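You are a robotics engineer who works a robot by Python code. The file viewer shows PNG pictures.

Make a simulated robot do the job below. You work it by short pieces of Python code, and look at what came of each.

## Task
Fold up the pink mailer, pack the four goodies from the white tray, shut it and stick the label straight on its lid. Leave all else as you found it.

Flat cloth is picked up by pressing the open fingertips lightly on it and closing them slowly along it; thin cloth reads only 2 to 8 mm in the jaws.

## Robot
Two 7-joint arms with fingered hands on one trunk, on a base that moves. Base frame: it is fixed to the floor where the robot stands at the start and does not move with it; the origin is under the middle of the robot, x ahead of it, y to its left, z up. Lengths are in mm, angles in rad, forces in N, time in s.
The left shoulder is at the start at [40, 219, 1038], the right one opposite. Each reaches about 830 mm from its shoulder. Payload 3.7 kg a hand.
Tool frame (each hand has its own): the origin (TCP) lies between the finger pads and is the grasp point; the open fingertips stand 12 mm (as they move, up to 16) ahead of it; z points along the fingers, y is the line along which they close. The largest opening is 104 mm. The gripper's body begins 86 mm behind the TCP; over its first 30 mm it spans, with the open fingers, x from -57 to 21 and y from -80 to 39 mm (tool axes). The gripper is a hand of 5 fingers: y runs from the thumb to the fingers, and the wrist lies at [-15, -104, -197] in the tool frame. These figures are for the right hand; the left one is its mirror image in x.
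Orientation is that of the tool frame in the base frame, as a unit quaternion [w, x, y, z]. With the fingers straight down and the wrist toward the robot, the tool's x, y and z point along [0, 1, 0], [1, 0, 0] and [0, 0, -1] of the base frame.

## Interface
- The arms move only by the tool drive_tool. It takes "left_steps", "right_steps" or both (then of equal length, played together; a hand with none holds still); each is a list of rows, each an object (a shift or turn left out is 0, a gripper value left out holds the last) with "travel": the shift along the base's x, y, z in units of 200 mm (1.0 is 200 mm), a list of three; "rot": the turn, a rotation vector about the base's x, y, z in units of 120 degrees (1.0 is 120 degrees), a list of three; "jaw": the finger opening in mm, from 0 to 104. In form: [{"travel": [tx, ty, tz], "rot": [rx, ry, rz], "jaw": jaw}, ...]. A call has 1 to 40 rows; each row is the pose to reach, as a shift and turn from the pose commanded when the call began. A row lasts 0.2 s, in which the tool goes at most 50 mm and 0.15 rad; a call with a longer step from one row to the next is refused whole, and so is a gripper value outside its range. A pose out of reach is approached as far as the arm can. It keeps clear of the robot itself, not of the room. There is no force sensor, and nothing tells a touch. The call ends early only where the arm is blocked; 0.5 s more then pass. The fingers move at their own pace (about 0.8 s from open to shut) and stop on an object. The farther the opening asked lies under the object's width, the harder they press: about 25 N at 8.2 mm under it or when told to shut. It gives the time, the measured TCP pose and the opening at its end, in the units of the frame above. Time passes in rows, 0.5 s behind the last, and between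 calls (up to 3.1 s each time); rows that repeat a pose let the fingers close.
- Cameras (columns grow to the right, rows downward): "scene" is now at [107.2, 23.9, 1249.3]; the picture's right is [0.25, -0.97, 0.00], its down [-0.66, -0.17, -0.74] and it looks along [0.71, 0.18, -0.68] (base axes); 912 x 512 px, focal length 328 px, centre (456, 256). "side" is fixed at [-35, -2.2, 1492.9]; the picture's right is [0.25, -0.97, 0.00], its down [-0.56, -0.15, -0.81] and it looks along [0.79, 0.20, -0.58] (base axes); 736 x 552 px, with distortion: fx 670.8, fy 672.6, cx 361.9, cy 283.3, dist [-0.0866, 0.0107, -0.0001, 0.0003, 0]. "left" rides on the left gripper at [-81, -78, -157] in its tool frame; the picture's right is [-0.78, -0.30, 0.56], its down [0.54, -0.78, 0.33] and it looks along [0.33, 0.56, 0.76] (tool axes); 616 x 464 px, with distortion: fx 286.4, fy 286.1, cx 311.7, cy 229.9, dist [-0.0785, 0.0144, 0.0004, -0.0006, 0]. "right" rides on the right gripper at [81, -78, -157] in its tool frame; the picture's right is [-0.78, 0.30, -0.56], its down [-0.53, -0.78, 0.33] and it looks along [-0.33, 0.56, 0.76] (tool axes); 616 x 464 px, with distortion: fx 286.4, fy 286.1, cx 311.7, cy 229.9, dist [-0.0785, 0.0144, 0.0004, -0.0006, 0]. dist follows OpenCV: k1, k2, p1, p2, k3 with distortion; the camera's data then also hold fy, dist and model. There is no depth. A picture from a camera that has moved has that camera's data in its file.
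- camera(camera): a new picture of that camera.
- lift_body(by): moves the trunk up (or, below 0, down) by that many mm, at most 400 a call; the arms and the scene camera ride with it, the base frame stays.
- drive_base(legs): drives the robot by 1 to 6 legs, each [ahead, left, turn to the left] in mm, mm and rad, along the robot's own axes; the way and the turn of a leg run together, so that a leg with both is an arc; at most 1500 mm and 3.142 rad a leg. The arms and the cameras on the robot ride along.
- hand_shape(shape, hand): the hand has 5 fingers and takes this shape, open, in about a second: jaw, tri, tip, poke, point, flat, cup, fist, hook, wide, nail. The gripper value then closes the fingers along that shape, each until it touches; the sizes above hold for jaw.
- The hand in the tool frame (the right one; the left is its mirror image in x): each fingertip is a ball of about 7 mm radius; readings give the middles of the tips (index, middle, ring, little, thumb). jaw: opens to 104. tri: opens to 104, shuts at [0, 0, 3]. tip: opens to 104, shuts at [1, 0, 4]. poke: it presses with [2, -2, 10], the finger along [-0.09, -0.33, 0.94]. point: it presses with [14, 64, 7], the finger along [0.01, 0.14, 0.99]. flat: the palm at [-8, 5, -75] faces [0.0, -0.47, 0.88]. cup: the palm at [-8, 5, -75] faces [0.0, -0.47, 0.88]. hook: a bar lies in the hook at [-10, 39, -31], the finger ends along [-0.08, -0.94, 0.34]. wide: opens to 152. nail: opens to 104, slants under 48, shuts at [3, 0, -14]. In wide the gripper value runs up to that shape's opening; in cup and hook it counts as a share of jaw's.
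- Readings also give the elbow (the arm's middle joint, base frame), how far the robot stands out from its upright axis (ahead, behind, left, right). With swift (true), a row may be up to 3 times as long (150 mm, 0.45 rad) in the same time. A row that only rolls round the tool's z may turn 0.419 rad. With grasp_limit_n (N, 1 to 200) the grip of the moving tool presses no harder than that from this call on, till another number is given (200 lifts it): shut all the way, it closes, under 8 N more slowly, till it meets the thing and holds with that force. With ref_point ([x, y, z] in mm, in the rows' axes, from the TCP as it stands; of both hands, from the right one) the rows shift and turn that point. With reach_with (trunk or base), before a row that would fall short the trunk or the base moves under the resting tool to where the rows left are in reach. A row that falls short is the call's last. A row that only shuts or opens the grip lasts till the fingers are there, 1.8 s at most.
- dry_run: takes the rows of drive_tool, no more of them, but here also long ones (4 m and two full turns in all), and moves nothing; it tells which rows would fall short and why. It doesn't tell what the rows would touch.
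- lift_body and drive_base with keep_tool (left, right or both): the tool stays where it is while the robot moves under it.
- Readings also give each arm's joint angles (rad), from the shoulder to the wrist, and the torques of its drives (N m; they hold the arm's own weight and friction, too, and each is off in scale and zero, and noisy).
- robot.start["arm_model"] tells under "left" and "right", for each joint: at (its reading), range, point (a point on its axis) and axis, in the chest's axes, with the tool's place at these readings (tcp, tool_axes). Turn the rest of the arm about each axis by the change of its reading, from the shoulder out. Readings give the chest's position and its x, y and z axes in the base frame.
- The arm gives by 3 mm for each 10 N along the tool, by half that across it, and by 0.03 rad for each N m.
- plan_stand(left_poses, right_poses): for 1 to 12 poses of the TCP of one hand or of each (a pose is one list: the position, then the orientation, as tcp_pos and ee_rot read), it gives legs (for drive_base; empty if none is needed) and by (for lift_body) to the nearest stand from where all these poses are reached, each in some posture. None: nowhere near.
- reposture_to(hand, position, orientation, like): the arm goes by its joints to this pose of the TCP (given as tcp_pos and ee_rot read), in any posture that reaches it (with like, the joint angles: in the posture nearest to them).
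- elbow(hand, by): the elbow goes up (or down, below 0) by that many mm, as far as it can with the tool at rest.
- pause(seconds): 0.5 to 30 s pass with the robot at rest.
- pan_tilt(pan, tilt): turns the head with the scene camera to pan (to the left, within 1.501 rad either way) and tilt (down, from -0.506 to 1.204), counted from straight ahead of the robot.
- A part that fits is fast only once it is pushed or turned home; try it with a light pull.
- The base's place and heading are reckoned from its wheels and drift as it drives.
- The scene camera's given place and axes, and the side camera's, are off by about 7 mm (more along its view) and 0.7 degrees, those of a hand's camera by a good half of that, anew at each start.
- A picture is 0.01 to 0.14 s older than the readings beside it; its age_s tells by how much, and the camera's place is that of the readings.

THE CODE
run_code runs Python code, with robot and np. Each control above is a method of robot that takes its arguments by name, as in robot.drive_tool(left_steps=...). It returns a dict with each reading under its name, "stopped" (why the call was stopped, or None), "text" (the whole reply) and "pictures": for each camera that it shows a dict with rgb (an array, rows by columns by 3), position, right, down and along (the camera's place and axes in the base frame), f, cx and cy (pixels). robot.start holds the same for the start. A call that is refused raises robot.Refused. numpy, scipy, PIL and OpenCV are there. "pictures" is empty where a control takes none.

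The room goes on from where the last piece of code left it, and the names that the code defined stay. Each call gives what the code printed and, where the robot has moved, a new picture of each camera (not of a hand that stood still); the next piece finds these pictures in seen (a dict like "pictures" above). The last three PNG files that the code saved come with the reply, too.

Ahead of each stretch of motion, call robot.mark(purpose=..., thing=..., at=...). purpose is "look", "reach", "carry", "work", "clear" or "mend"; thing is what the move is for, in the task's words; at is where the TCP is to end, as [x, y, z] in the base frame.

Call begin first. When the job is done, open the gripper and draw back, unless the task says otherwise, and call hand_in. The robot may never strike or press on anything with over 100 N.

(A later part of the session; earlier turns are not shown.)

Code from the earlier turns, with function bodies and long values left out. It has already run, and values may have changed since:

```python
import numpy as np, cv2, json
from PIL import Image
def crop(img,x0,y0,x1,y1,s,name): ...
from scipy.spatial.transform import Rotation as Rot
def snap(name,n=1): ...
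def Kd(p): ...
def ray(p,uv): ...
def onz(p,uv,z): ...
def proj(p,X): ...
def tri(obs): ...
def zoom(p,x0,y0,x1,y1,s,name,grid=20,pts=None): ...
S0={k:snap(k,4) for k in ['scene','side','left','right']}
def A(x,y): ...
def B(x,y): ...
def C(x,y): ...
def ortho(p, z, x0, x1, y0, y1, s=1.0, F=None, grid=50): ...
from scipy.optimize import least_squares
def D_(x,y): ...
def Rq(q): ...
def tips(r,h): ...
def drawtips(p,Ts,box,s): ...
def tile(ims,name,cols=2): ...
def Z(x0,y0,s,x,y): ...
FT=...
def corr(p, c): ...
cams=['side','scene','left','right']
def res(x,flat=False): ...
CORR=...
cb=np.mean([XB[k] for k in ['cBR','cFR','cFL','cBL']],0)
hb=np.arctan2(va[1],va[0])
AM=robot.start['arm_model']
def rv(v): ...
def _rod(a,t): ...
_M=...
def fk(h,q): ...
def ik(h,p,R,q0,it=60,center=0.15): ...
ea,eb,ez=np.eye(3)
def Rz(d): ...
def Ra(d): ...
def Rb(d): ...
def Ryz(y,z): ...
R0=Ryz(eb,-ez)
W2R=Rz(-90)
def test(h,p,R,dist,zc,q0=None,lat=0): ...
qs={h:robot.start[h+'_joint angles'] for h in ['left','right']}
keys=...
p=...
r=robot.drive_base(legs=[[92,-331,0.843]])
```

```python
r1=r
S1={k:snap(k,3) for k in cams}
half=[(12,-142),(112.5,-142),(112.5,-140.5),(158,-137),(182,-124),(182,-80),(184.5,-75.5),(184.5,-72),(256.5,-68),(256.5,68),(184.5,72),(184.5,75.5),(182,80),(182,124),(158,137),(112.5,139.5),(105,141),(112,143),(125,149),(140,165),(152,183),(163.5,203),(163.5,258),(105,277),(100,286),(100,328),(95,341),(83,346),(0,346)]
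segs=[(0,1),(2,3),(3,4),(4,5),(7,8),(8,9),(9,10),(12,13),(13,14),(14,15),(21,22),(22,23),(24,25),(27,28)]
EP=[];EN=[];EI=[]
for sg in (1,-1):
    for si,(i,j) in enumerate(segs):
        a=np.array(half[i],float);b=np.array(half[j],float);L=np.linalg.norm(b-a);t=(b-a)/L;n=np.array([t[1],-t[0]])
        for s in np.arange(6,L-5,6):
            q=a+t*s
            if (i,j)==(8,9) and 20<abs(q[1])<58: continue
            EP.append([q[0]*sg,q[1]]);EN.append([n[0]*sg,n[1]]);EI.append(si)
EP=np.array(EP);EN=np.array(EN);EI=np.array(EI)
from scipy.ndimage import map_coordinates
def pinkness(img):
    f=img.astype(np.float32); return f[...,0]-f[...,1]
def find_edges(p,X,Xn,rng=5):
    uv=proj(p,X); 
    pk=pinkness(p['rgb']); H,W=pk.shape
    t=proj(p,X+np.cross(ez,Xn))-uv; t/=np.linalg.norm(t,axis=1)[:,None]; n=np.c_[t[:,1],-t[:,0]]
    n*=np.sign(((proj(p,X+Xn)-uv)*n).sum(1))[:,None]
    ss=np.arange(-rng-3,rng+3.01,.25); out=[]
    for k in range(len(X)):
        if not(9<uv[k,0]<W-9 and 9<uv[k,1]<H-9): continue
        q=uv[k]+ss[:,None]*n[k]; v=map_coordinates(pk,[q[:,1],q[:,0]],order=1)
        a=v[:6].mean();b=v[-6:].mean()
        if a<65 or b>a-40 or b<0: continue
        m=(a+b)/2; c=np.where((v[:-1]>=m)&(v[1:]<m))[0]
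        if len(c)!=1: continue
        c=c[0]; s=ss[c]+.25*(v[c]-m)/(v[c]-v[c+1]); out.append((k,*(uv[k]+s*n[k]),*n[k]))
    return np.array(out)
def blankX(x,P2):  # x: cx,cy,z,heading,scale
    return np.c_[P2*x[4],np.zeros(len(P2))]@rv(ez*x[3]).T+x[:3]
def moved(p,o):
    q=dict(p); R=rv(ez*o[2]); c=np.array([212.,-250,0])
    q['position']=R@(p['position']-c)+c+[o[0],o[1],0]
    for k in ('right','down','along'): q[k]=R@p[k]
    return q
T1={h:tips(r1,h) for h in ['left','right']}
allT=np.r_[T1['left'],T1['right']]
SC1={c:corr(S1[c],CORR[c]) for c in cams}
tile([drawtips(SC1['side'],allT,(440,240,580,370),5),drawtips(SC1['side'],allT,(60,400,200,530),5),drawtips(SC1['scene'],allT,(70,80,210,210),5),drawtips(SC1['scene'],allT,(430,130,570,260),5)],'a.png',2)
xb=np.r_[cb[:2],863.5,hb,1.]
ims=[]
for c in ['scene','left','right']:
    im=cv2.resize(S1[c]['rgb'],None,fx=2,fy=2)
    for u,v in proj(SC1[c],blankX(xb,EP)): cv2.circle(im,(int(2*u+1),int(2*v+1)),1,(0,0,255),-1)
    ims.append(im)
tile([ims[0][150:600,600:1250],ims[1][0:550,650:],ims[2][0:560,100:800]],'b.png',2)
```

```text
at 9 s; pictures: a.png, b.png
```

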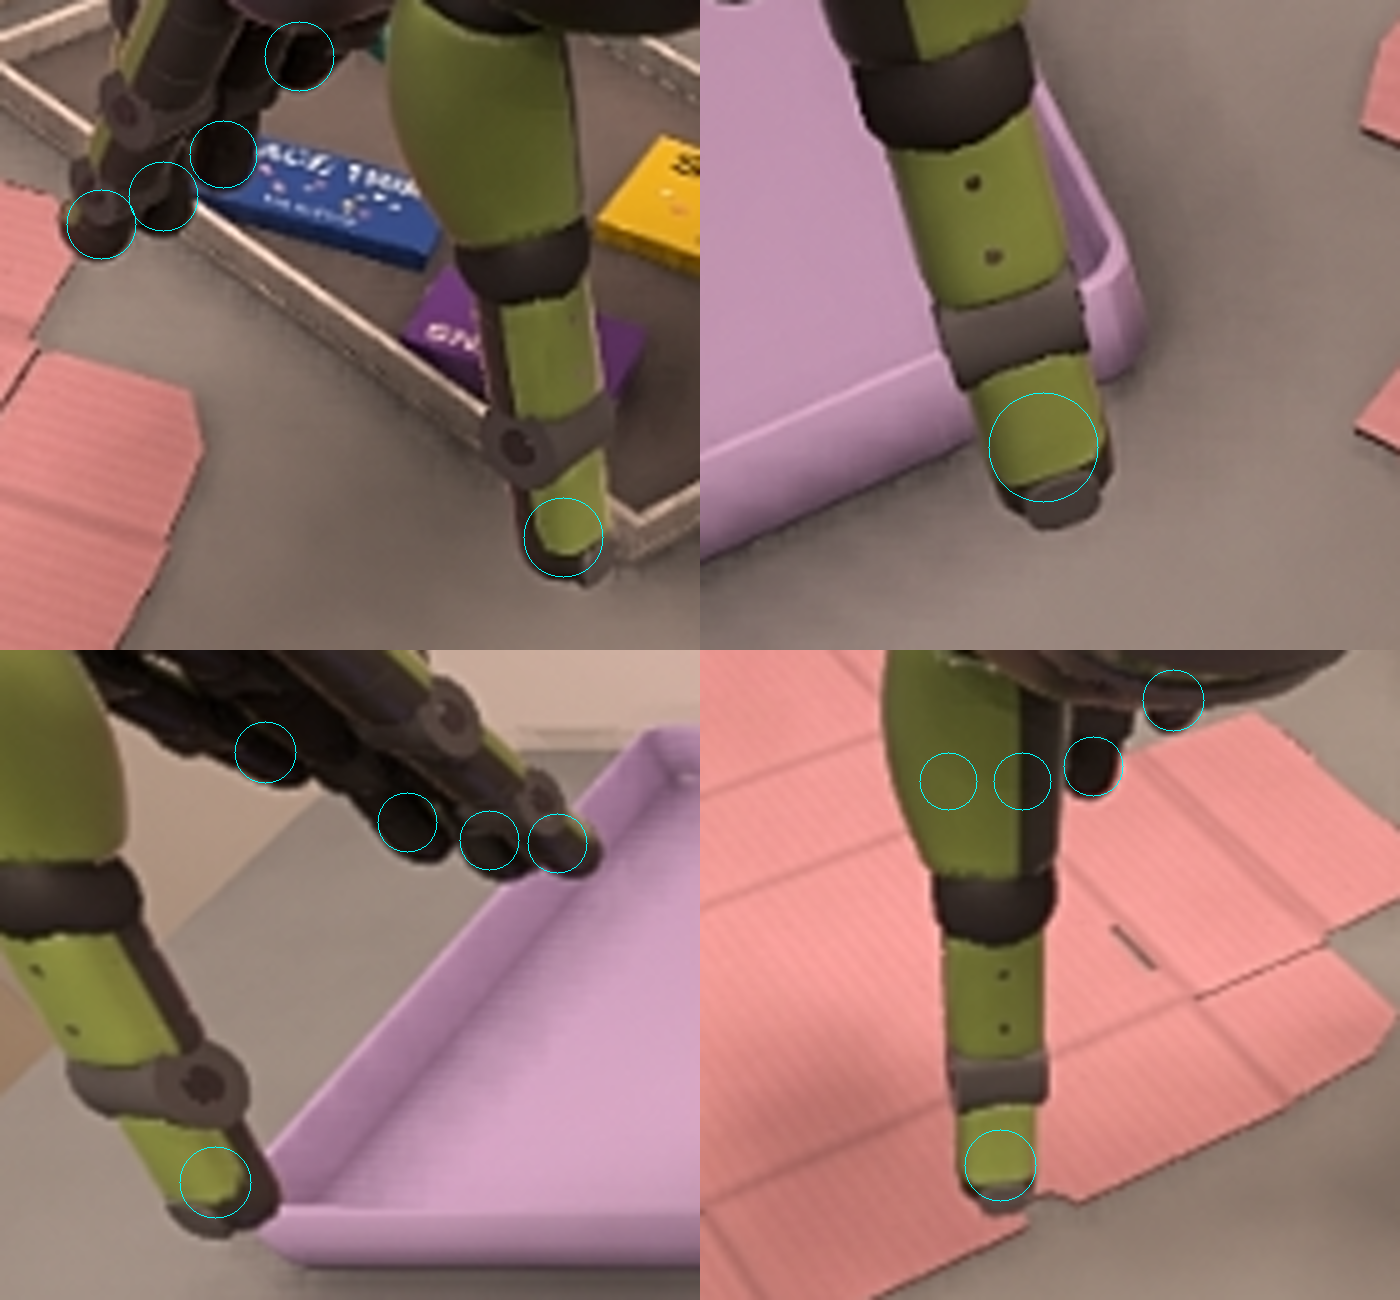

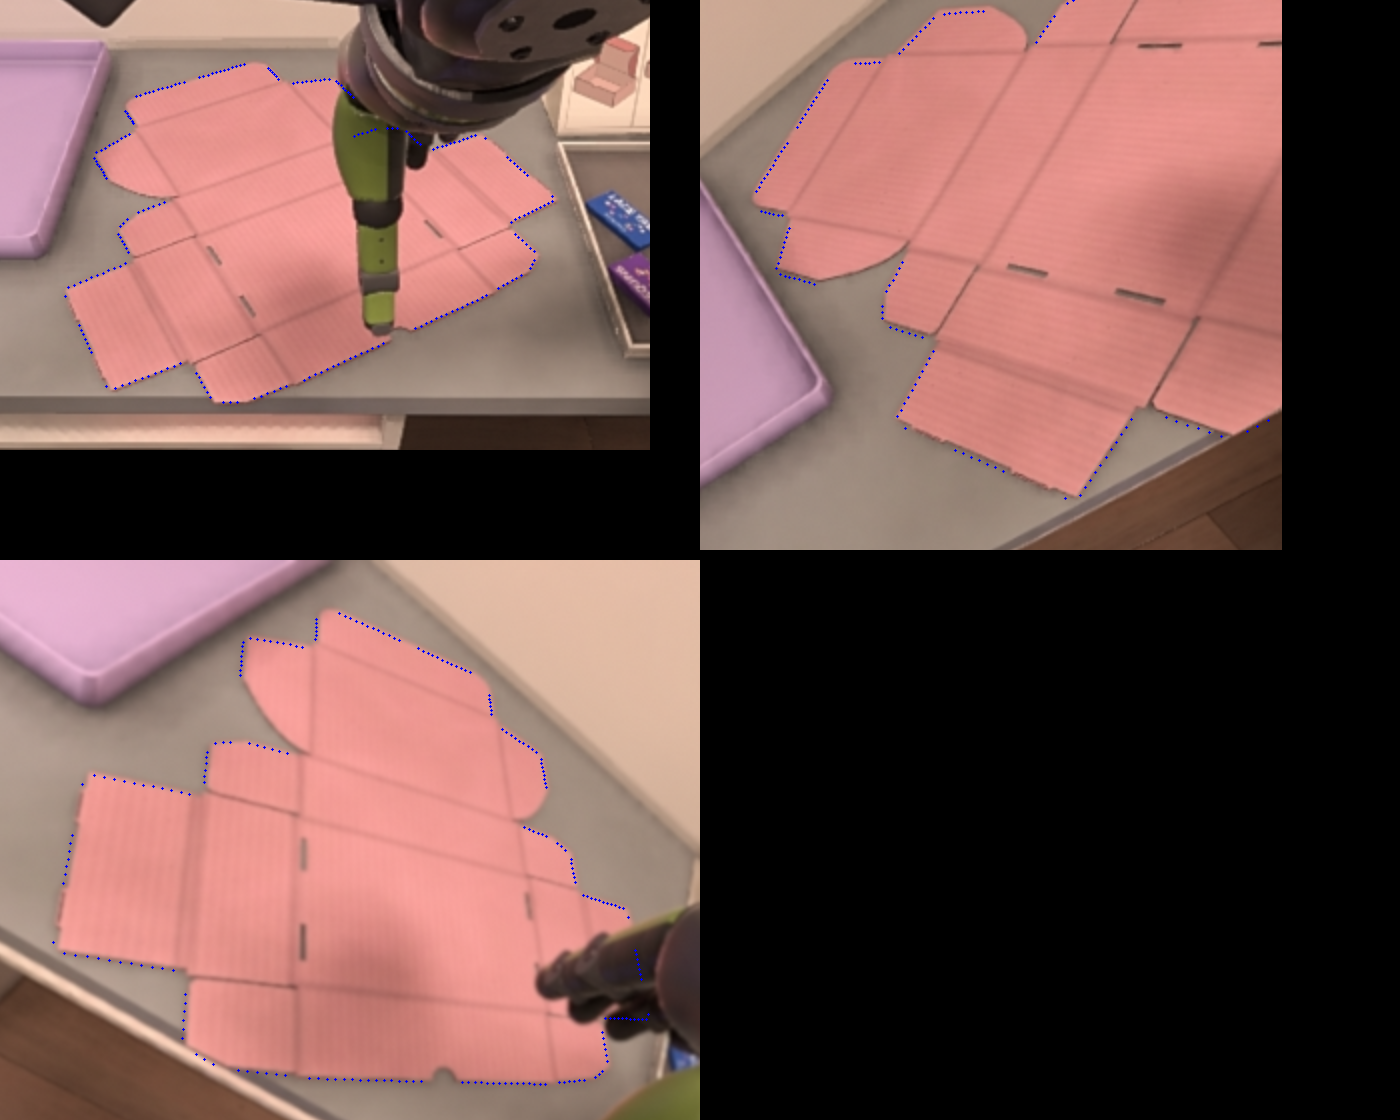

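```python
views=[('side',0,S0['side']),('scene',0,S0['scene']),('left',0,S0['left']),('right',0,S0['right']),('scene',1,S1['scene']),('left',1,S1['left']),('right',1,S1['right'])]
N3=np.c_[EN,np.zeros(len(EN))]
FT1=[('side',T1['right'][0],Z(440,240,5,96,228)),('side',T1['right'][1],Z(440,240,5,158,203)),('side',T1['right'][2],Z(440,240,5,218,160)),('side',T1['right'][4],Z(440,240,5,560,540)),('side',T1['left'][4],Z(60,400,5,352,457)),
('scene',T1['left'][0],Z(70,80,5,568,195)),('scene',T1['left'][1],Z(70,80,5,503,197)),('scene',T1['left'][2],Z(70,80,5,423,180)),('scene',T1['left'][4],Z(70,80,5,228,545)),('scene',T1['right'][2],Z(430,130,5,390,120)),('scene',T1['right'][4],Z(430,130,5,298,520))]
def unpack(x): return {c:x[6*i:6*i+6] for i,c in enumerate(cams)},x[24:29],x[29:32],x[32:46],x[46:50],x[50]
def camv(x,c,st,p):
    cc,xb,od,*_=unpack(x); q=corr(p,cc[c])
    return moved(q,od) if (st==0 or c=='side') else q
x=np.r_[np.concatenate([CORR[c] for c in cams]),xb,np.zeros(3),np.zeros(14),np.zeros(4),0]
for itx in range(3):
    cc,xb_,od,so,bias,dz=unpack(x)
    E=[find_edges(camv(x,*v),blankX(xb_,EP+EN*so[EI][:,None]),N3@rv(ez*xb_[3]).T,rng=4 if itx==0 else 2) for v in views]
    def res2(x):
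        cc,xb,od,so,bias,dz=unpack(x); r=[]
        X=blankX(xb,EP+EN*so[EI][:,None])
        for v,e in zip(views,E):
            k=e[:,0].astype(int); r+=list((((proj(camv(x,*v),X[k])-e[:,1:3])*e[:,3:5]).sum(1)+bias[cams.index(v[0])])/.6)
        for i,c in enumerate(cams):
            s=1 if i<2 else .6
            r+=list(x[6*i:6*i+3]/(5*s))+list(x[6*i+3:6*i+6]/(.008*s))
        r+=list(od/[6,6,.01])+list(so/1.)+list(bias/.4)+[dz/3]
        for c,Xt,uv in FT:
            q=corr(S0[c],cc[c]); d=np.linalg.norm(Xt-q['position']); r+=list((proj(q,Xt-ez*dz)[0]-uv)*d/q['f']/1.5)
        for c,Xt,uv in FT1:
            q=camv(x,c,1,S1[c]); d=np.linalg.norm(Xt-q['position']); r+=list((proj(q,Xt-ez*dz)[0]-uv)*d/q['f']/1.5)
        return np.array(r)
    sol=least_squares(res2,x,loss='soft_l1',x_scale='jac'); x=sol.x
    sd=np.sqrt(np.diag(np.linalg.inv(sol.jac.T@sol.jac)))
    print([len(e) for e in E],sol.cost,x[24:29].round(3),sd[24:29].round(3))
cc,xb,od,so,bias,dz=unpack(x)
for c in cams: print(c,cc[c][:3].round(1),np.degrees(cc[c][3:]).round(2))
print(od,so.round(1),bias.round(2),dz)
CORR=cc; ODO=od; SO=so; XCAL=x.copy()
def cal(p,c): 
    q=corr(p,CORR[c]); return moved(q,ODO) if c=='side' else q
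SC1={c:cal(S1[c],c) for c in cams}
ZB=xb[2]
FD=(np.zeros(2),np.radians(-41.7))
Image.fromarray(np.r_[ortho(SC1['scene'],ZB-2.5,0,700,320,420,2.2,F=FD,grid=20),ortho(SC1['right'],ZB-2.5,0,700,320,420,2.2,F=FD,grid=20),ortho(SC1['left'],ZB-2.5,0,700,320,420,2.2,F=FD,grid=20),ortho(SC1['side'],ZB-2.5,0,700,320,420,2.2,F=FD,grid=20)]).save('a.png')
```

```text
[169, 183, 169, 86, 191, 116, 200] 82.16758100897471 [ 6.24966e+02  1.88942e+02  8.65875e+02 -2.19000e-01  1.00900e+00] [1.059 0.875 1.707 0.002 0.003]
[169, 185, 169, 89, 194, 117, 201] 62.93324541028552 [ 6.24774e+02  1.88845e+02  8.66169e+02 -2.19000e-01  1.00900e+00] [1.052 0.876 1.704 0.002 0.003]
[169, 185, 169, 89, 194, 117, 201] 62.811650827608084 [ 6.24774e+02  1.88846e+02  8.66163e+02 -2.19000e-01  1.00900e+00] [1.052 0.876 1.704 0.002 0.003]
side [-6.4  0.6  2.6] [0.18 0.41 0.12]
scene [ 3.8 -3.9 -9.8] [ 0.09 -0.19 -0.05]
left [-3.8 -2.1 -3.1] [-0.55 -0.24  0.11]
right [ 0.3 -0.4 -1.9] [-0.34  0.28 -0.04]
[ 1.63921584  0.79730566 -0.00188469] [-0.  -0.2 -0.2  0.2  0.3 -0.5 -0.4  0.  -0.9 -0.5 -0.4  0.8  0.1  0.9] [-0.28  0.07 -0.53  0.01] -4.94866656973423
at 9 s; pictures: a.png
```

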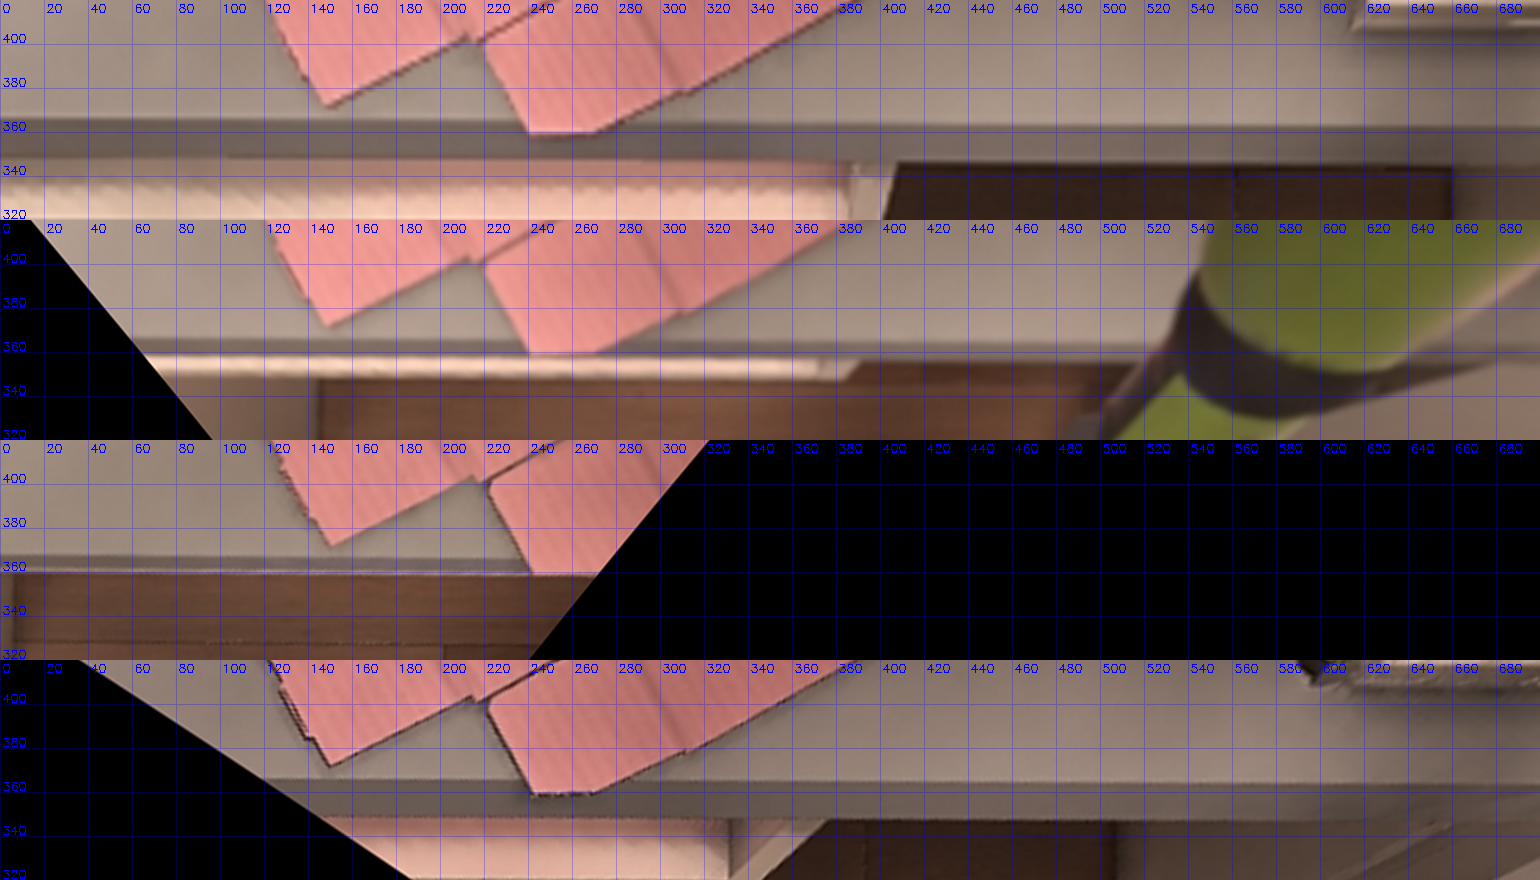

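```python
from scipy.spatial.transform import Slerp
RW=Rz(-42.0); OW=RW@np.array([330,367,0.])+[0,0,863]
def w2b(p): return np.array(p,float)@RW.T+OW
def b2w(p): return (np.array(p,float)-OW)@RW
def camW(p):
    q=dict(p); q['position']=b2w(p['position'])
    for k in ('right','down','along'): q[k]=np.array(p[k])@RW
    return q
def look(names=None,n=2): return {c:camW(cal(snap(c,n),c)) for c in (names or cams)}
def meas(r,h): return b2w(r[h+'_tcp_pos']),RW.T@Rq(r[h+'_ee_rot'])
def tipsW(r,h): return b2w(tips(r,h))
CMD={h:[*meas(r1,h),104.] for h in ('left','right')}
LAST=r1
def ang(Ra_,Rb_): return np.linalg.norm(Rot.from_matrix(Ra_@Rb_.T).as_rotvec())
def lerp(P,Q,t):
    return (np.array(P[0])*(1-t)+np.array(Q[0])*t, rv(Rot.from_matrix(Q[1]@P[1].T).as_rotvec()*t)@P[1], P[2]*(1-t)+Q[2]*t)
def cost(P,Q,v,w,jv=30): return max(np.linalg.norm(np.array(P[0])-Q[0])/v,ang(P[1],Q[1])/w,abs(P[2]-Q[2])/jv)
def path(start,wps,v=40,w=.13,rnd=0,n=None,ease=True):
    # wps: (p,R,jaw[,speed]); corners are rounded by rnd passes of corner cutting
    pts=[(np.array(start[0],float),start[1],start[2],wps[0][3] if len(wps[0])>3 else v)]+[(np.array(q[0],float),q[1],q[2],q[3] if len(q)>3 else v) for q in wps]
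    for k in range(rnd):
        new=[pts[0]]
        for i,(P,Q) in enumerate(zip(pts[:-1],pts[1:])):
            if i>0: new.append((*lerp(P,Q,.25),Q[3]))
            if i<len(pts)-2: new.append((*lerp(P,Q,.75),Q[3]))
        pts=new+[pts[-1]]
    c=np.r_[0,np.cumsum([cost(P,Q,Q[3],w)+1e-6 for P,Q in zip(pts[:-1],pts[1:])])]
    N=n or int(np.ceil(c[-1]+(1 if ease and c[-1]>2 else 0)))
    wt=np.ones(N)
    if ease and N>2: wt[0]=wt[-1]=.5
    out=[]
    for s in np.cumsum(wt)/wt.sum()*c[-1]:
        i=min(np.searchsorted(c,s,side='right')-1,len(pts)-2); out.append(lerp(pts[i],pts[i+1],min(1,(s-c[i])/(c[i+1]-c[i]))))
    return out
def rows(h,seq):
    p0,R0_,j=CMD[h]
    return [dict(travel=[float(a) for a in RW@(np.array(p)-p0)/200],rot=[float(a) for a in RW@Rot.from_matrix(R@R0_.T).as_rotvec()/np.radians(120)],jaw=float(np.clip(j,0,152))) for p,R,j in seq]
def args_(left,right):
    seqs={h:list(s) for h,s in (('left',left),('right',right)) if s}
    N=max(len(s) for s in seqs.values())
    for h in seqs: seqs[h]+=[seqs[h][-1]]*(N-len(seqs[h]))
    return seqs,N
def dry(left=None,right=None):
    seqs,N=args_(left,right)
    if N>40:
        idx=np.unique(np.linspace(0,N-1,40).round().astype(int)); seqs={h:[s[i] for i in idx] for h,s in seqs.items()}
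    print(N,'rows:',robot.dry_run(**{h+'_steps':rows(h,s) for h,s in seqs.items()})['text'])
def status(r=None):
    r=r or LAST
    for h in ('left','right'):
        p,R=meas(r,h); print(h,'p',p.round(1),'err',(p-CMD[h][0]).round(1),'rot err',np.degrees(Rot.from_matrix(R@CMD[h][1].T).as_rotvec()).round(1),'gap',r[h+'_finger_gap'],'q',np.round(r[h+'_joint angles'],2))
        print('   tips',r[h+'_fingertips'],'tq',r[h+'_joint torques'])
    print('t',r['t'],'stopped',r['stopped'],'chest',r['chest position'])
def go(left=None,right=None,quiet=False,**kw):
    global LAST
    seqs,N=args_(left,right)
    for i in range(0,N,40):
        part={h:s[i:i+40] for h,s in seqs.items()}
        r=robot.drive_tool(**{h+'_steps':rows(h,s) for h,s in part.items()},**kw); LAST=r
        for h,s in part.items(): CMD[h]=list(s[-1])
        if r['stopped']: print('STOPPED',r['text']); break
    if not quiet: status(r)
    return r
def mark(purpose,thing,p): robot.mark(purpose=purpose,thing=thing,at=[float(round(a,1)) for a in w2b(p)])
def chest(r): return b2w(r['chest position']),RW.T@np.array(r['chest axes']).T
def simik(h,seq,q0=None,show=True):
    cp,cR=chest(LAST); q=np.array(LAST[h+'_joint angles'] if q0 is None else q0); out=[]
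    for p,R,j in seq:
        q,e1,e2,m,pts=ik(h,cR.T@(p-cp),cR.T@R,q,it=25,center=.05); out.append((e1,e2,m,q,pts@cR.T+cp))
    if show:
        i=int(np.argmin([o[2] for o in out])); print(h,'max err %.1f %.3f'%(max(o[0] for o in out),max(o[1] for o in out)),'min margin %.2f at row %d'%(out[i][2],i),out[i][3].round(2),'end',q.round(2))
    return out
BOX=[b2w(xb[:3]),np.degrees(xb[3])+42]; print(BOX,chest(r1),CMD)
def inbox(p,R=None,B=None):
    B=B or BOX; Q=Rz(B[1]); P=Q@np.array(p,float)+[B[0][0],B[0][1],0]
    return P if R is None else (P,Q@R)
HL=(np.array([-54,-29,0.]),Rz(-50)@R0)
pl,Rl=inbox(*HL)
Ls=path(CMD['left'],[(pl+[-60,-30,130],Rl,90),(pl+[0,0,60],Rl,90),(pl+[0,0,24],Rl,90,25)],rnd=2)
Rwait=(np.array([270,130,170.]),Rb(-15)@Ra(25)@Ryz(-ez,-ea),60)
Rs=path(CMD['right'],[(np.array([230,20,220.]),lerp(CMD['right'],Rwait,.5)[1],80),Rwait],rnd=2)
dry(Ls,Rs); simik('left',Ls); o=simik('right',Rs)
```

```text
[array([  7.9353654 , 191.39543977,   3.16297444]), np.float64(29.45838969609538)] (array([  -6.72444865, -409.50373981,  284.6       ]), array([[ 7.87701340e-04, -9.99976114e-01, -8.62468366e-04],
       [ 9.99976114e-01,  7.87701340e-04,  1.10731582e-03],
       [-1.20000000e-03, -8.00000000e-04,  1.00000000e+00]])) {'left': [array([-331.06606077,  -19.84469828,  269.4       ]), array([[-9.99998468e-01,  1.59732284e-03,  7.15469757e-04],
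       [ 1.59598374e-03,  9.99996981e-01, -1.86831919e-03],
       [-7.18451906e-04, -1.86717445e-03, -9.99997999e-01]]), 104.0], 'right': [array([ 27.83313621, -51.39919735, 242.3       ]), array([[-9.99999256e-01, -9.86817776e-04,  7.17470476e-04],
       [-9.88155340e-04,  9.99997770e-01, -1.86631970e-03],
       [-7.15627158e-04, -1.86702728e-03, -9.99998001e-01]]), 104.0]}
14 rows: left hand would fall short: row 10, 11, 12, 13, 14 (row 10: joint 1, 2 at its end (1 is at the shoulder); short by 32.0 mm and 0.017 rad; another posture of the arm reaches the last pose; with reach_with the robot looks for a place from which the rows are in reach)
left fingertips at the last pose, as now bent (base frame): [[620.0, 192.0, 885.0], [613.0, 207.0, 884.0], [606.0, 223.0, 888.0], [596.0, 235.0, 907.0], [513.0, 143.0, 886.0]]
right fingertips at the last pose, as now bent (base frame): [[805.0, -19.0, 984.0], [796.0, -31.0, 976.0], [790.0, -46.0, 970.0], [795.0, -70.0, 971.0], [749.0, -42.0, 1085.0]]
left max err 144.2 0.283 min margin 0.02 at row 8 [-1.09  2.55  1.07  1.86  1.3  -0.87  1.1 ] end [-1.13  2.55  0.97  1.72  1.06 -0.73  1.35]
right max err 0.0 0.000 min margin 0.30 at row 1 [ 2.04  0.67 -1.47  2.21  1.54 -1.6   1.7 ] end [ 1.43  1.11 -1.29  1.38  2.09 -1.27  1.51]
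at 9 s; pictures: scene, side
```

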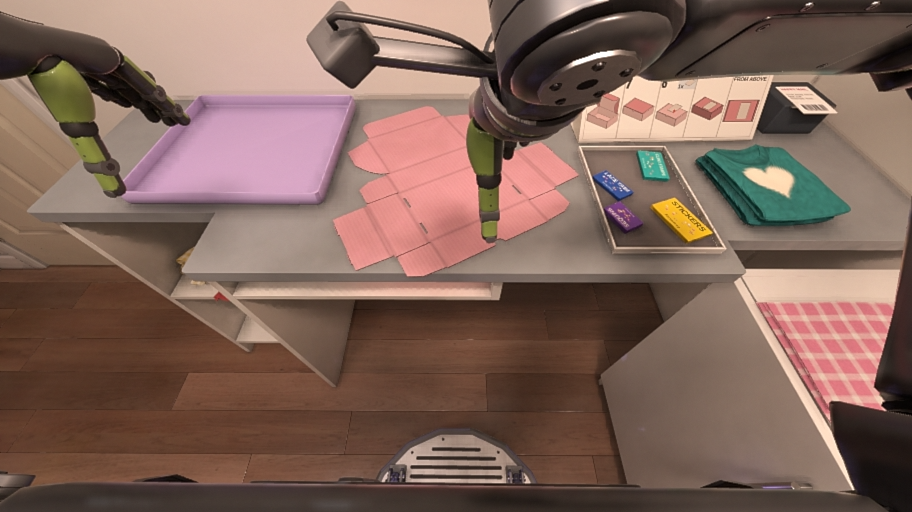

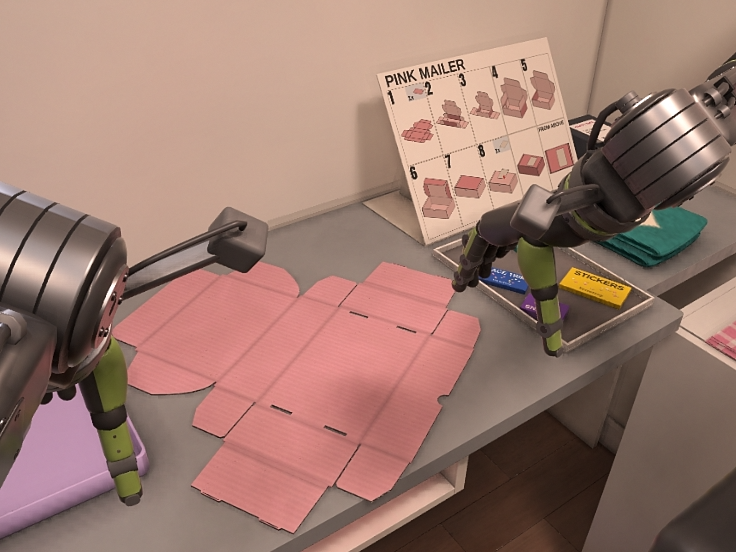

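```python
cp,cR=chest(LAST)
pre=pl+[0,0,75]
q,e1,e2,m,pts=ik('left',cR.T@(pre-cp),cR.T@Rl,[1.2,.5,-.9,1.2,1.3,-1,.7],it=60); print(q.round(2),e1,m)
qa=np.array(LAST['left_joint angles'])
for t in np.linspace(0,1,9):
    p,R,pts,_=fk('left',qa*(1-t)+q*t); print((cR@p+cp).round(0),(cR@R)[:,2].round(2),'elbow',(cR@pts[3]+cp).round(0))
qL=q
def quatB(R):
    x,y,z,w=Rot.from_matrix(RW@R).as_quat(); return [float(w),float(x),float(y),float(z)]
```

```text
[ 1.38  0.43 -1.36  1.65  0.93 -1.28  0.88] 1.8004653535721344e-07 0.7270176221632518
[-329.  -21.  270.] [ 0. -0. -1.] elbow [-518. -352.  405.]
[-371.   -5.  242.] [ 0.15  0.03 -0.99] elbow [-536. -361.  346.]
[-384.   16.  200.] [ 0.28  0.03 -0.96] elbow [-542. -349.  287.]
[-364.   44.  153.] [ 0.38  0.01 -0.93] elbow [-534. -318.  236.]
[-315.   75.  114.] [ 0.43 -0.04 -0.9 ] elbow [-514. -273.  198.]
[-244.  102.   88.] [ 0.42 -0.1  -0.9 ] elbow [-483. -219.  178.]
[-165.  122.   75.] [ 0.34 -0.13 -0.93] elbow [-442. -164.  179.]
[-88. 133.  71.] [ 0.19 -0.11 -0.98] elbow [-393. -115.  199.]
[-25. 140.  75.] [ 0.  0. -1.] elbow [-338.  -78.  234.]
at 9 s; pictures: none, as the robot has not moved
```

```python
mark('reach','pink mailer',Rwait[0])
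go(right=Rs,quiet=True)
mark('reach','pink mailer',pl+[0,0,22])
r=robot.reposture_to(hand='left',position=[float(a) for a in w2b(pre)],orientation=quatB(Rl),like=[float(a) for a in qL]); LAST=r
print(r['stopped'],meas(r,'left')[0]-pre)
CMD['left']=[pre,Rl,104.]
r=go(left=path(CMD['left'],[(pl+[0,0,20],Rl,90)],v=25))
print(tipsW(r,'left').round(1))
```

```text
None [ 0.16506287 -0.87915836 -0.6       ]
left p [-25.2 141.6  21.3] err [-0.4  2.   1.3] rot err [-0.2  0.2 -0.2] gap 91.6 q [ 1.26  0.43 -1.36  1.63  0.82 -1.22  0.87]
   tips [[-6.2, 52.6, 3.7], [11.2, 52.0, 3.5], [26.9, 52.6, 0.6], [43.2, 52.4, -15.5], [0.1, -52.9, 3.3]] tq [15.61, -0.98, 6.53, 0.99, -0.49, 0.42, -0.03]
right p [270.5 128.6 169.9] err [ 0.5 -1.4 -0.1] rot err [-0.3 -0.1 -0. ] gap 60.3 q [ 1.48  1.13 -1.37  1.4   2.12 -1.24  1.51]
   tips [[5.9, 36.9, 4.1], [-10.8, 38.3, 3.7], [-26.9, 37.4, 0.3], [-42.2, 39.8, -12.3], [-0.5, -38.2, 3.1]] tq [14.77, 0.54, 3.97, 0.52, 0.83, 0.71, -0.04]
t 18.7 stopped None chest [214.3, -247.9, 1149.5]
[[ -0.8 188.5  17.4]
 [-17.3 194.2  17.6]
 [-31.7 200.3  20.6]
 [-47.  205.9  36.7]
 [-44.1  92.1  18.2]]
at 19 s; pictures: scene, right, left, side
```

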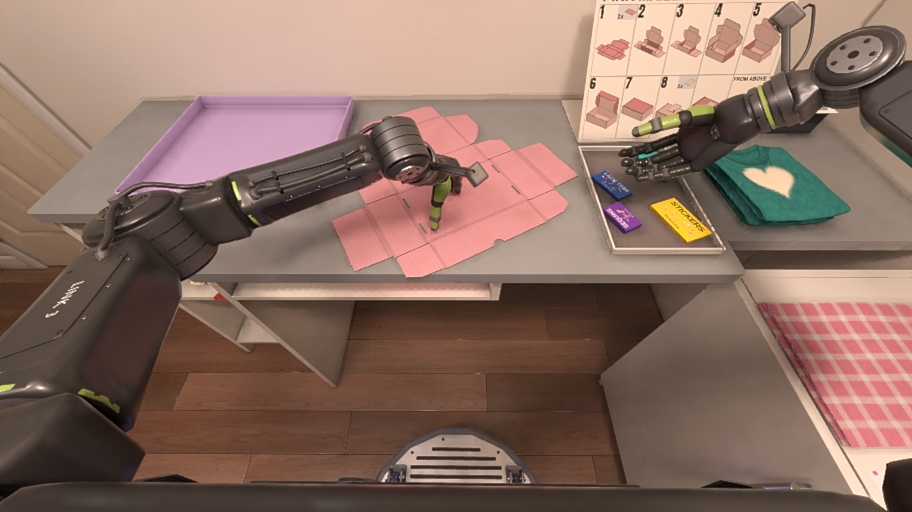

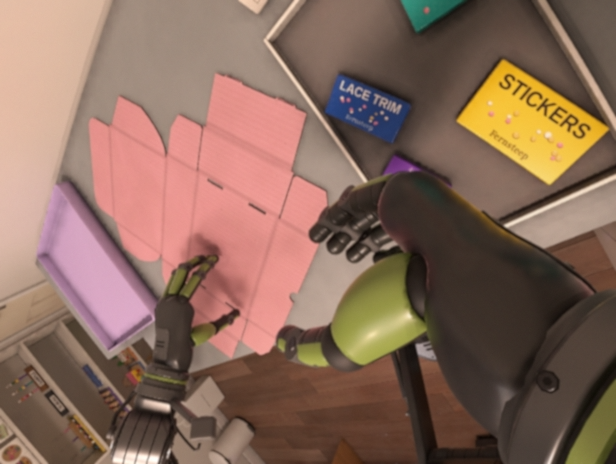

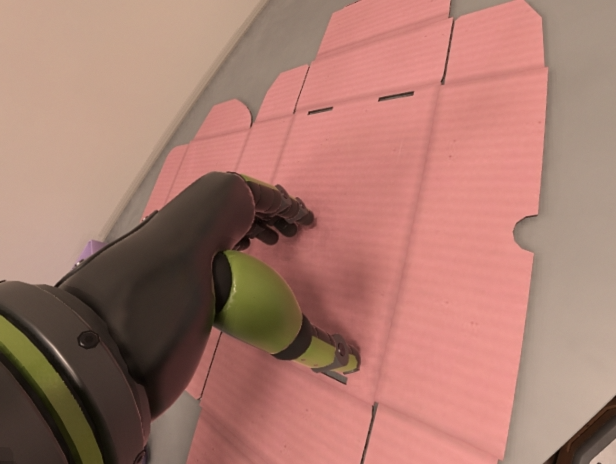

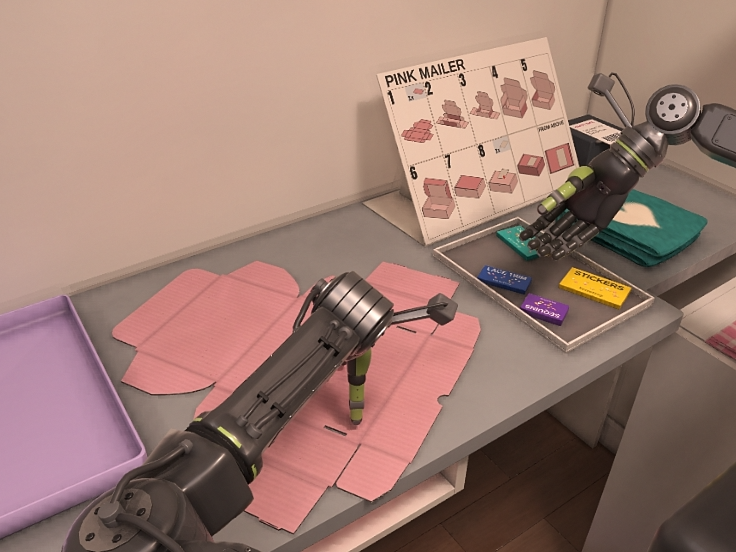

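```python
r2=LAST
S2={k:snap(k,3) for k in cams}
views+= [('scene',1,S2['scene']),('left',1,S2['left']),('right',1,S2['right'])]
def refit(x,dzs=1.5):
  for itx in range(3):
    cc,xb_,od,so,bias,dz=unpack(x)
    E=[find_edges(camv(x,*v),blankX(xb_,EP+EN*so[EI][:,None]),N3@rv(ez*xb_[3]).T,rng=6 if itx==0 else 3) for v in views]
    def res2(x):
        cc,xb,od,so,bias,dz=unpack(x); r=[]
        X=blankX(xb,EP+EN*so[EI][:,None])
        for n,(v,e) in enumerate(zip(views,E)):
            k=e[:,0].astype(int); q=corr(camv(x,*v),x[51+6*n:57+6*n]); r+=list((((proj(q,X[k])-e[:,1:3])*e[:,3:5]).sum(1)+bias[cams.index(v[0])])/.6)
            r+=list(x[51+6*n:57+6*n]/[.5,.5,.5,.002,.002,.002])
        for i,c in enumerate(cams):
            s=1 if i<2 else .6
            r+=list(x[6*i:6*i+3]/(5*s))+list(x[6*i+3:6*i+6]/(.008*s))
        r+=list(od/[6,6,.01])+list(so/1.)+list(bias/.4)+[dz/dzs]
        for c,Xt,uv in FT:
            q=corr(S0[c],cc[c]); d=np.linalg.norm(Xt-q['position']); r+=list((proj(q,Xt-ez*dz)[0]-uv)*d/q['f']/1.5)
        for c,Xt,uv in FT1:
            q=camv(x,c,1,S1[c]); d=np.linalg.norm(Xt-q['position']); r+=list((proj(q,Xt-ez*dz)[0]-uv)*d/q['f']/1.5)
        return np.array(r)
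    sol=least_squares(res2,x,loss='soft_l1',x_scale='jac'); x=sol.x
    sd=np.sqrt(np.diag(np.linalg.inv(sol.jac.T@sol.jac)))
    print([len(e) for e in E],round(sol.cost),x[24:29].round(3),sd[24:29].round(3))
  return x
x=refit(np.r_[XCAL,np.zeros(6*len(views))])
cc,xb,od,so,bias,dz=unpack(x)
for c in cams: print(c,cc[c][:3].round(1),np.degrees(cc[c][3:]).round(2))
print(od,so.round(1),bias.round(2),dz)
CORR=cc; ODO=od; SO=so; XCAL2=x.copy()
BOX=[b2w(xb[:3]),np.degrees(xb[3])+42]; print(BOX)
V={c:camW(cal(S2[c],c)) for c in cams}
allT=np.r_[tipsW(r2,'left'),tipsW(r2,'right')]
tile([drawtips(V['side'],allT,(500,150,660,280),5),drawtips(V['scene'],allT,(600,80,760,210),5),drawtips(V['right'],allT,(130,220,290,350),5),drawtips(V['right'],allT,(260,170,460,380),3)],'a.png',2)
```

```text
[167, 184, 166, 85, 191, 115, 198, 172, 104, 184] 153 [ 6.24042e+02  1.88738e+02  8.63227e+02 -2.18000e-01  1.00500e+00] [0.635 0.857 0.893 0.001 0.003]
[168, 186, 167, 89, 194, 117, 202, 180, 108, 188] 87 [ 6.24103e+02  1.88772e+02  8.63142e+02 -2.18000e-01  1.00600e+00] [0.646 0.859 0.892 0.001 0.003]
[168, 186, 167, 89, 194, 117, 202, 180, 108, 189] 87 [ 6.24102e+02  1.88772e+02  8.63127e+02 -2.18000e-01  1.00600e+00] [0.645 0.86  0.892 0.001 0.003]
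side [-4.9  3.2  5.7] [0.17 0.32 0.03]
scene [ 5.3 -2.2 -5.6] [ 0.03 -0.4  -0.14]
left [-1.6 -0.3 -0.6] [-0.56 -0.22 -0.04]
right [-1.2  0.7  2.2] [-0.16  0.21 -0.09]
[ 0.67027952  1.28065177 -0.00357705] [ 0.  -0.2 -0.3  0.1  0.2 -0.4 -0.5 -0.  -0.8 -0.7 -0.5  0.9 -0.1  1.1] [-0.12  0.08 -0.16  0.1 ] -1.1205148074217128
[array([7.48437561e+00, 1.90890728e+02, 1.27207138e-01]), np.float64(29.508535312144133)]
at 19 s; pictures: a.png
```

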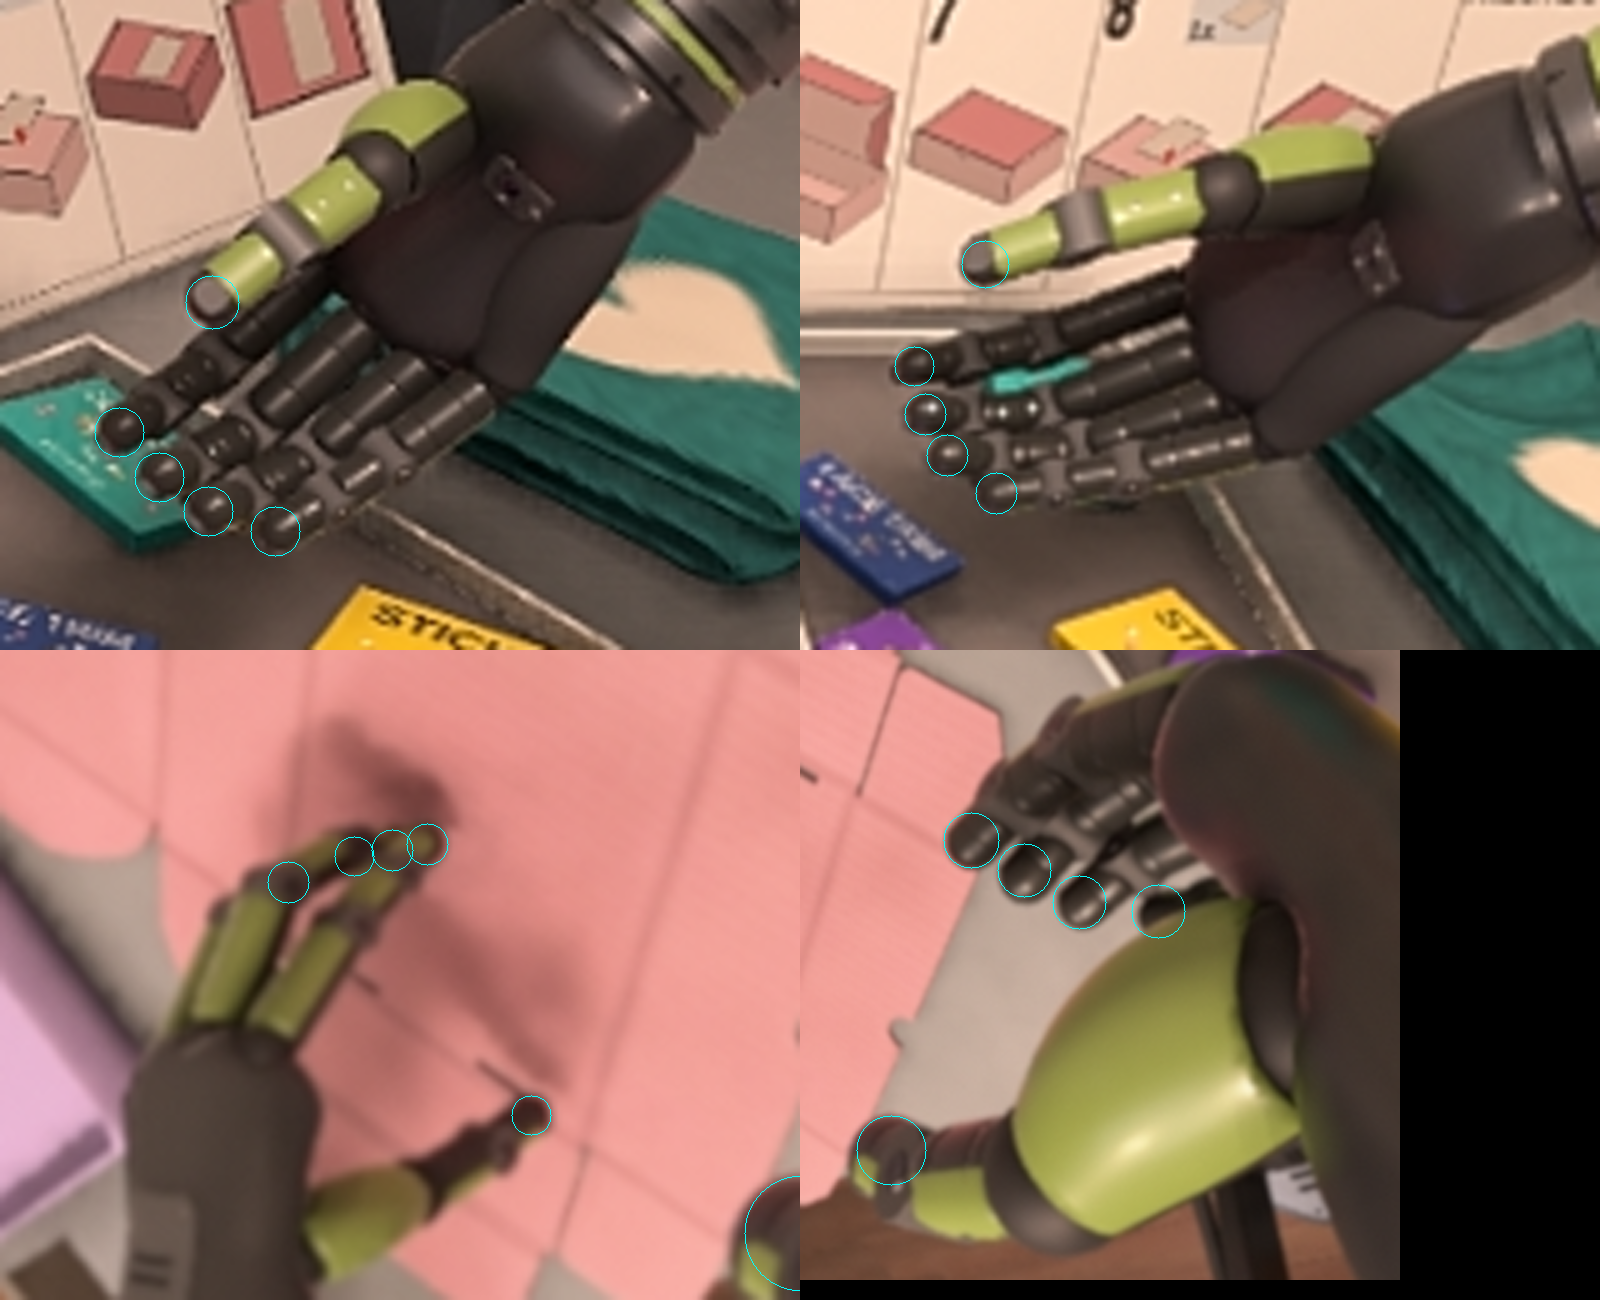

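```python
mark('work','pink mailer',pl+[0,0,7])
r=go(left=path(CMD['left'],[(pl+[0,0,7],Rl,90)],v=6))
print(tipsW(r,'left').round(1))
```

```text
left p [-24.6 141.7  11. ] err [0.2 2.1 4. ] rot err [0.3 0.1 0. ] gap 90.8 q [ 1.24  0.42 -1.37  1.62  0.78 -1.2   0.87]
   tips [[-6.2, 52.6, 3.7], [10.8, 50.8, 3.9], [26.9, 52.6, 0.6], [43.2, 52.4, -15.5], [0.1, -52.9, 3.3]] tq [12.04, -0.75, 4.31, 0.74, -0.13, 0.31, 0.06]
right p [270.  127.9 170.5] err [ 0.  -2.1  0.5] rot err [-0.2 -0.1 -0.1] gap 60.3 q [ 1.48  1.13 -1.37  1.4   2.12 -1.24  1.5 ]
   tips [[5.9, 36.9, 4.1], [-10.8, 38.3, 3.7], [-26.9, 37.4, 0.3], [-42.2, 39.8, -12.3], [-0.5, -38.2, 3.1]] tq [14.82, 0.3, 3.98, 0.37, 0.86, 0.69, -0.06]
t 19.7 stopped None chest [214.0, -249.0, 1149.4]
[[ -0.4 188.8   7.6]
 [-17.  193.1   7.4]
 [-31.4 200.4  10.8]
 [-46.7 205.8  26.9]
 [-43.3  92.2   7.4]]
at 20 s; pictures: scene, left, side
```

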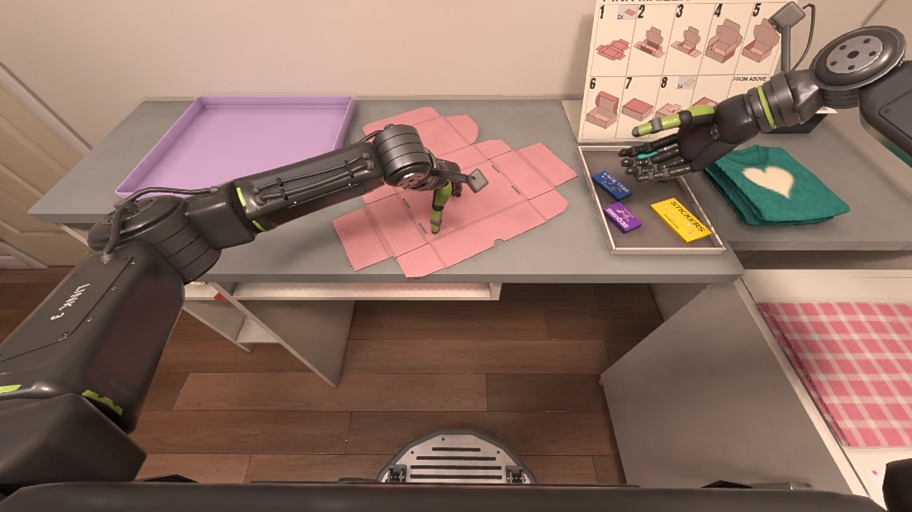

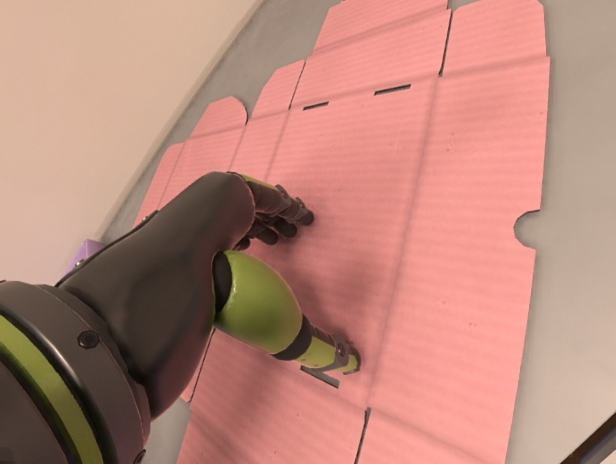

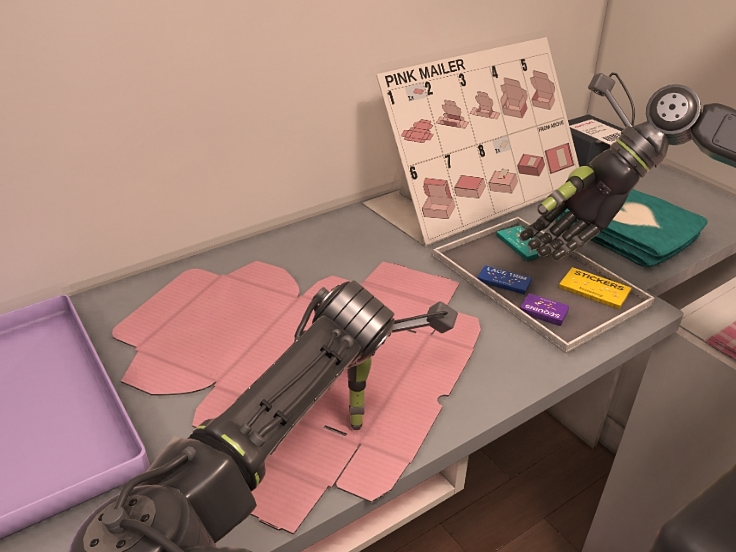

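```python
B0=[BOX[0].copy(),BOX[1]]
Bt=[np.array([0,38.,0]),0.]
wps=[]
for t in np.linspace(0,1,9)[1:]:
    B=[B0[0]*(1-t)+Bt[0]*t,B0[1]*(1-t)]
    p,R=inbox(HL[0]+[0,0,7],HL[1],B); wps.append((p,R,90))
Ls=path(CMD['left'],wps,v=16)
dry(Ls)
mark('carry','pink mailer',wps[-1][0])
r=go(left=Ls)
print(tipsW(r,'left').round(1))
def fitflat(V,B,keep=None,rng=6):
    x=np.r_[B[0][:2],np.radians(B[1])]
    P2=(EP+EN*SO[EI][:,None]); m=np.ones(len(P2),bool) if keep is None else keep(P2)
    f=lambda x: blankX(np.r_[x[:2],0.2,x[2],1.005],P2[m])
    for it in range(3):
        E={c:find_edges(V[c],f(x),N3[m]@rv(ez*x[2]).T,rng=rng if it==0 else 3) for c in V}
        res=lambda x: np.concatenate([((proj(V[c],f(x)[e[:,0].astype(int)])-e[:,1:3])*e[:,3:5]).sum(1) for c,e in E.items() if len(e)])
        s=least_squares(res,x,loss='soft_l1',f_scale=.5); x=s.x
    print({c:len(e) for c,e in E.items()},'rms',np.sqrt(np.mean(s.fun**2)).round(2))
    return [np.r_[x[:2],0],np.degrees(x[2])]
V=look()
BOX=fitflat(V,Bt); print(BOX)
```

```text
10 rows: every row is in reach
left fingertips at the last pose, as now bent (base frame): [[508.0, 87.0, 866.0], [508.0, 104.0, 866.0], [511.0, 120.0, 870.0], [510.0, 136.0, 886.0], [404.0, 97.0, 867.0]]
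left p [-52.5  11.9  10.5] err [1.5 2.9 3.5] rot err [ 0.7 -0.3  0.1] gap 90.3 q [ 1.21  0.74 -1.41  2.09  0.97 -1.05  0.53]
   tips [[-6.2, 52.6, 3.7], [11.4, 52.4, 4.2], [26.9, 52.6, 0.6], [43.2, 52.4, -15.5], [0.1, -52.9, 3.3]] tq [8.91, 0.7, 3.82, 1.58, 0.43, -0.03, 0.01]
right p [270.3 128.4 170. ] err [ 0.3 -1.6  0. ] rot err [-0.2 -0.  -0.2] gap 60.3 q [ 1.49  1.13 -1.37  1.4   2.12 -1.25  1.51]
   tips [[5.9, 36.9, 4.1], [-10.8, 38.3, 3.7], [-26.9, 37.4, 0.3], [-42.2, 39.8, -12.3], [-0.5, -38.2, 3.1]] tq [14.77, -0.1, 4.03, 0.37, 0.82, 0.74, -0.02]
t 22.0 stopped None chest [213.4, -248.2, 1144.8]
[[ -8.2  41.1   7.4]
 [-19.7  54.4   7. ]
 [-29.5  66.4  10.6]
 [-40.2  78.5  26.8]
 [-93.  -22.    6.6]]
{'side': 15, 'scene': 13, 'left': 17, 'right': 18} rms 2.07
[array([-16.77360239,  43.36992179,   0.        ]), np.float64(-6.840526404707309)]
at 22 s; pictures: scene, left, side
```

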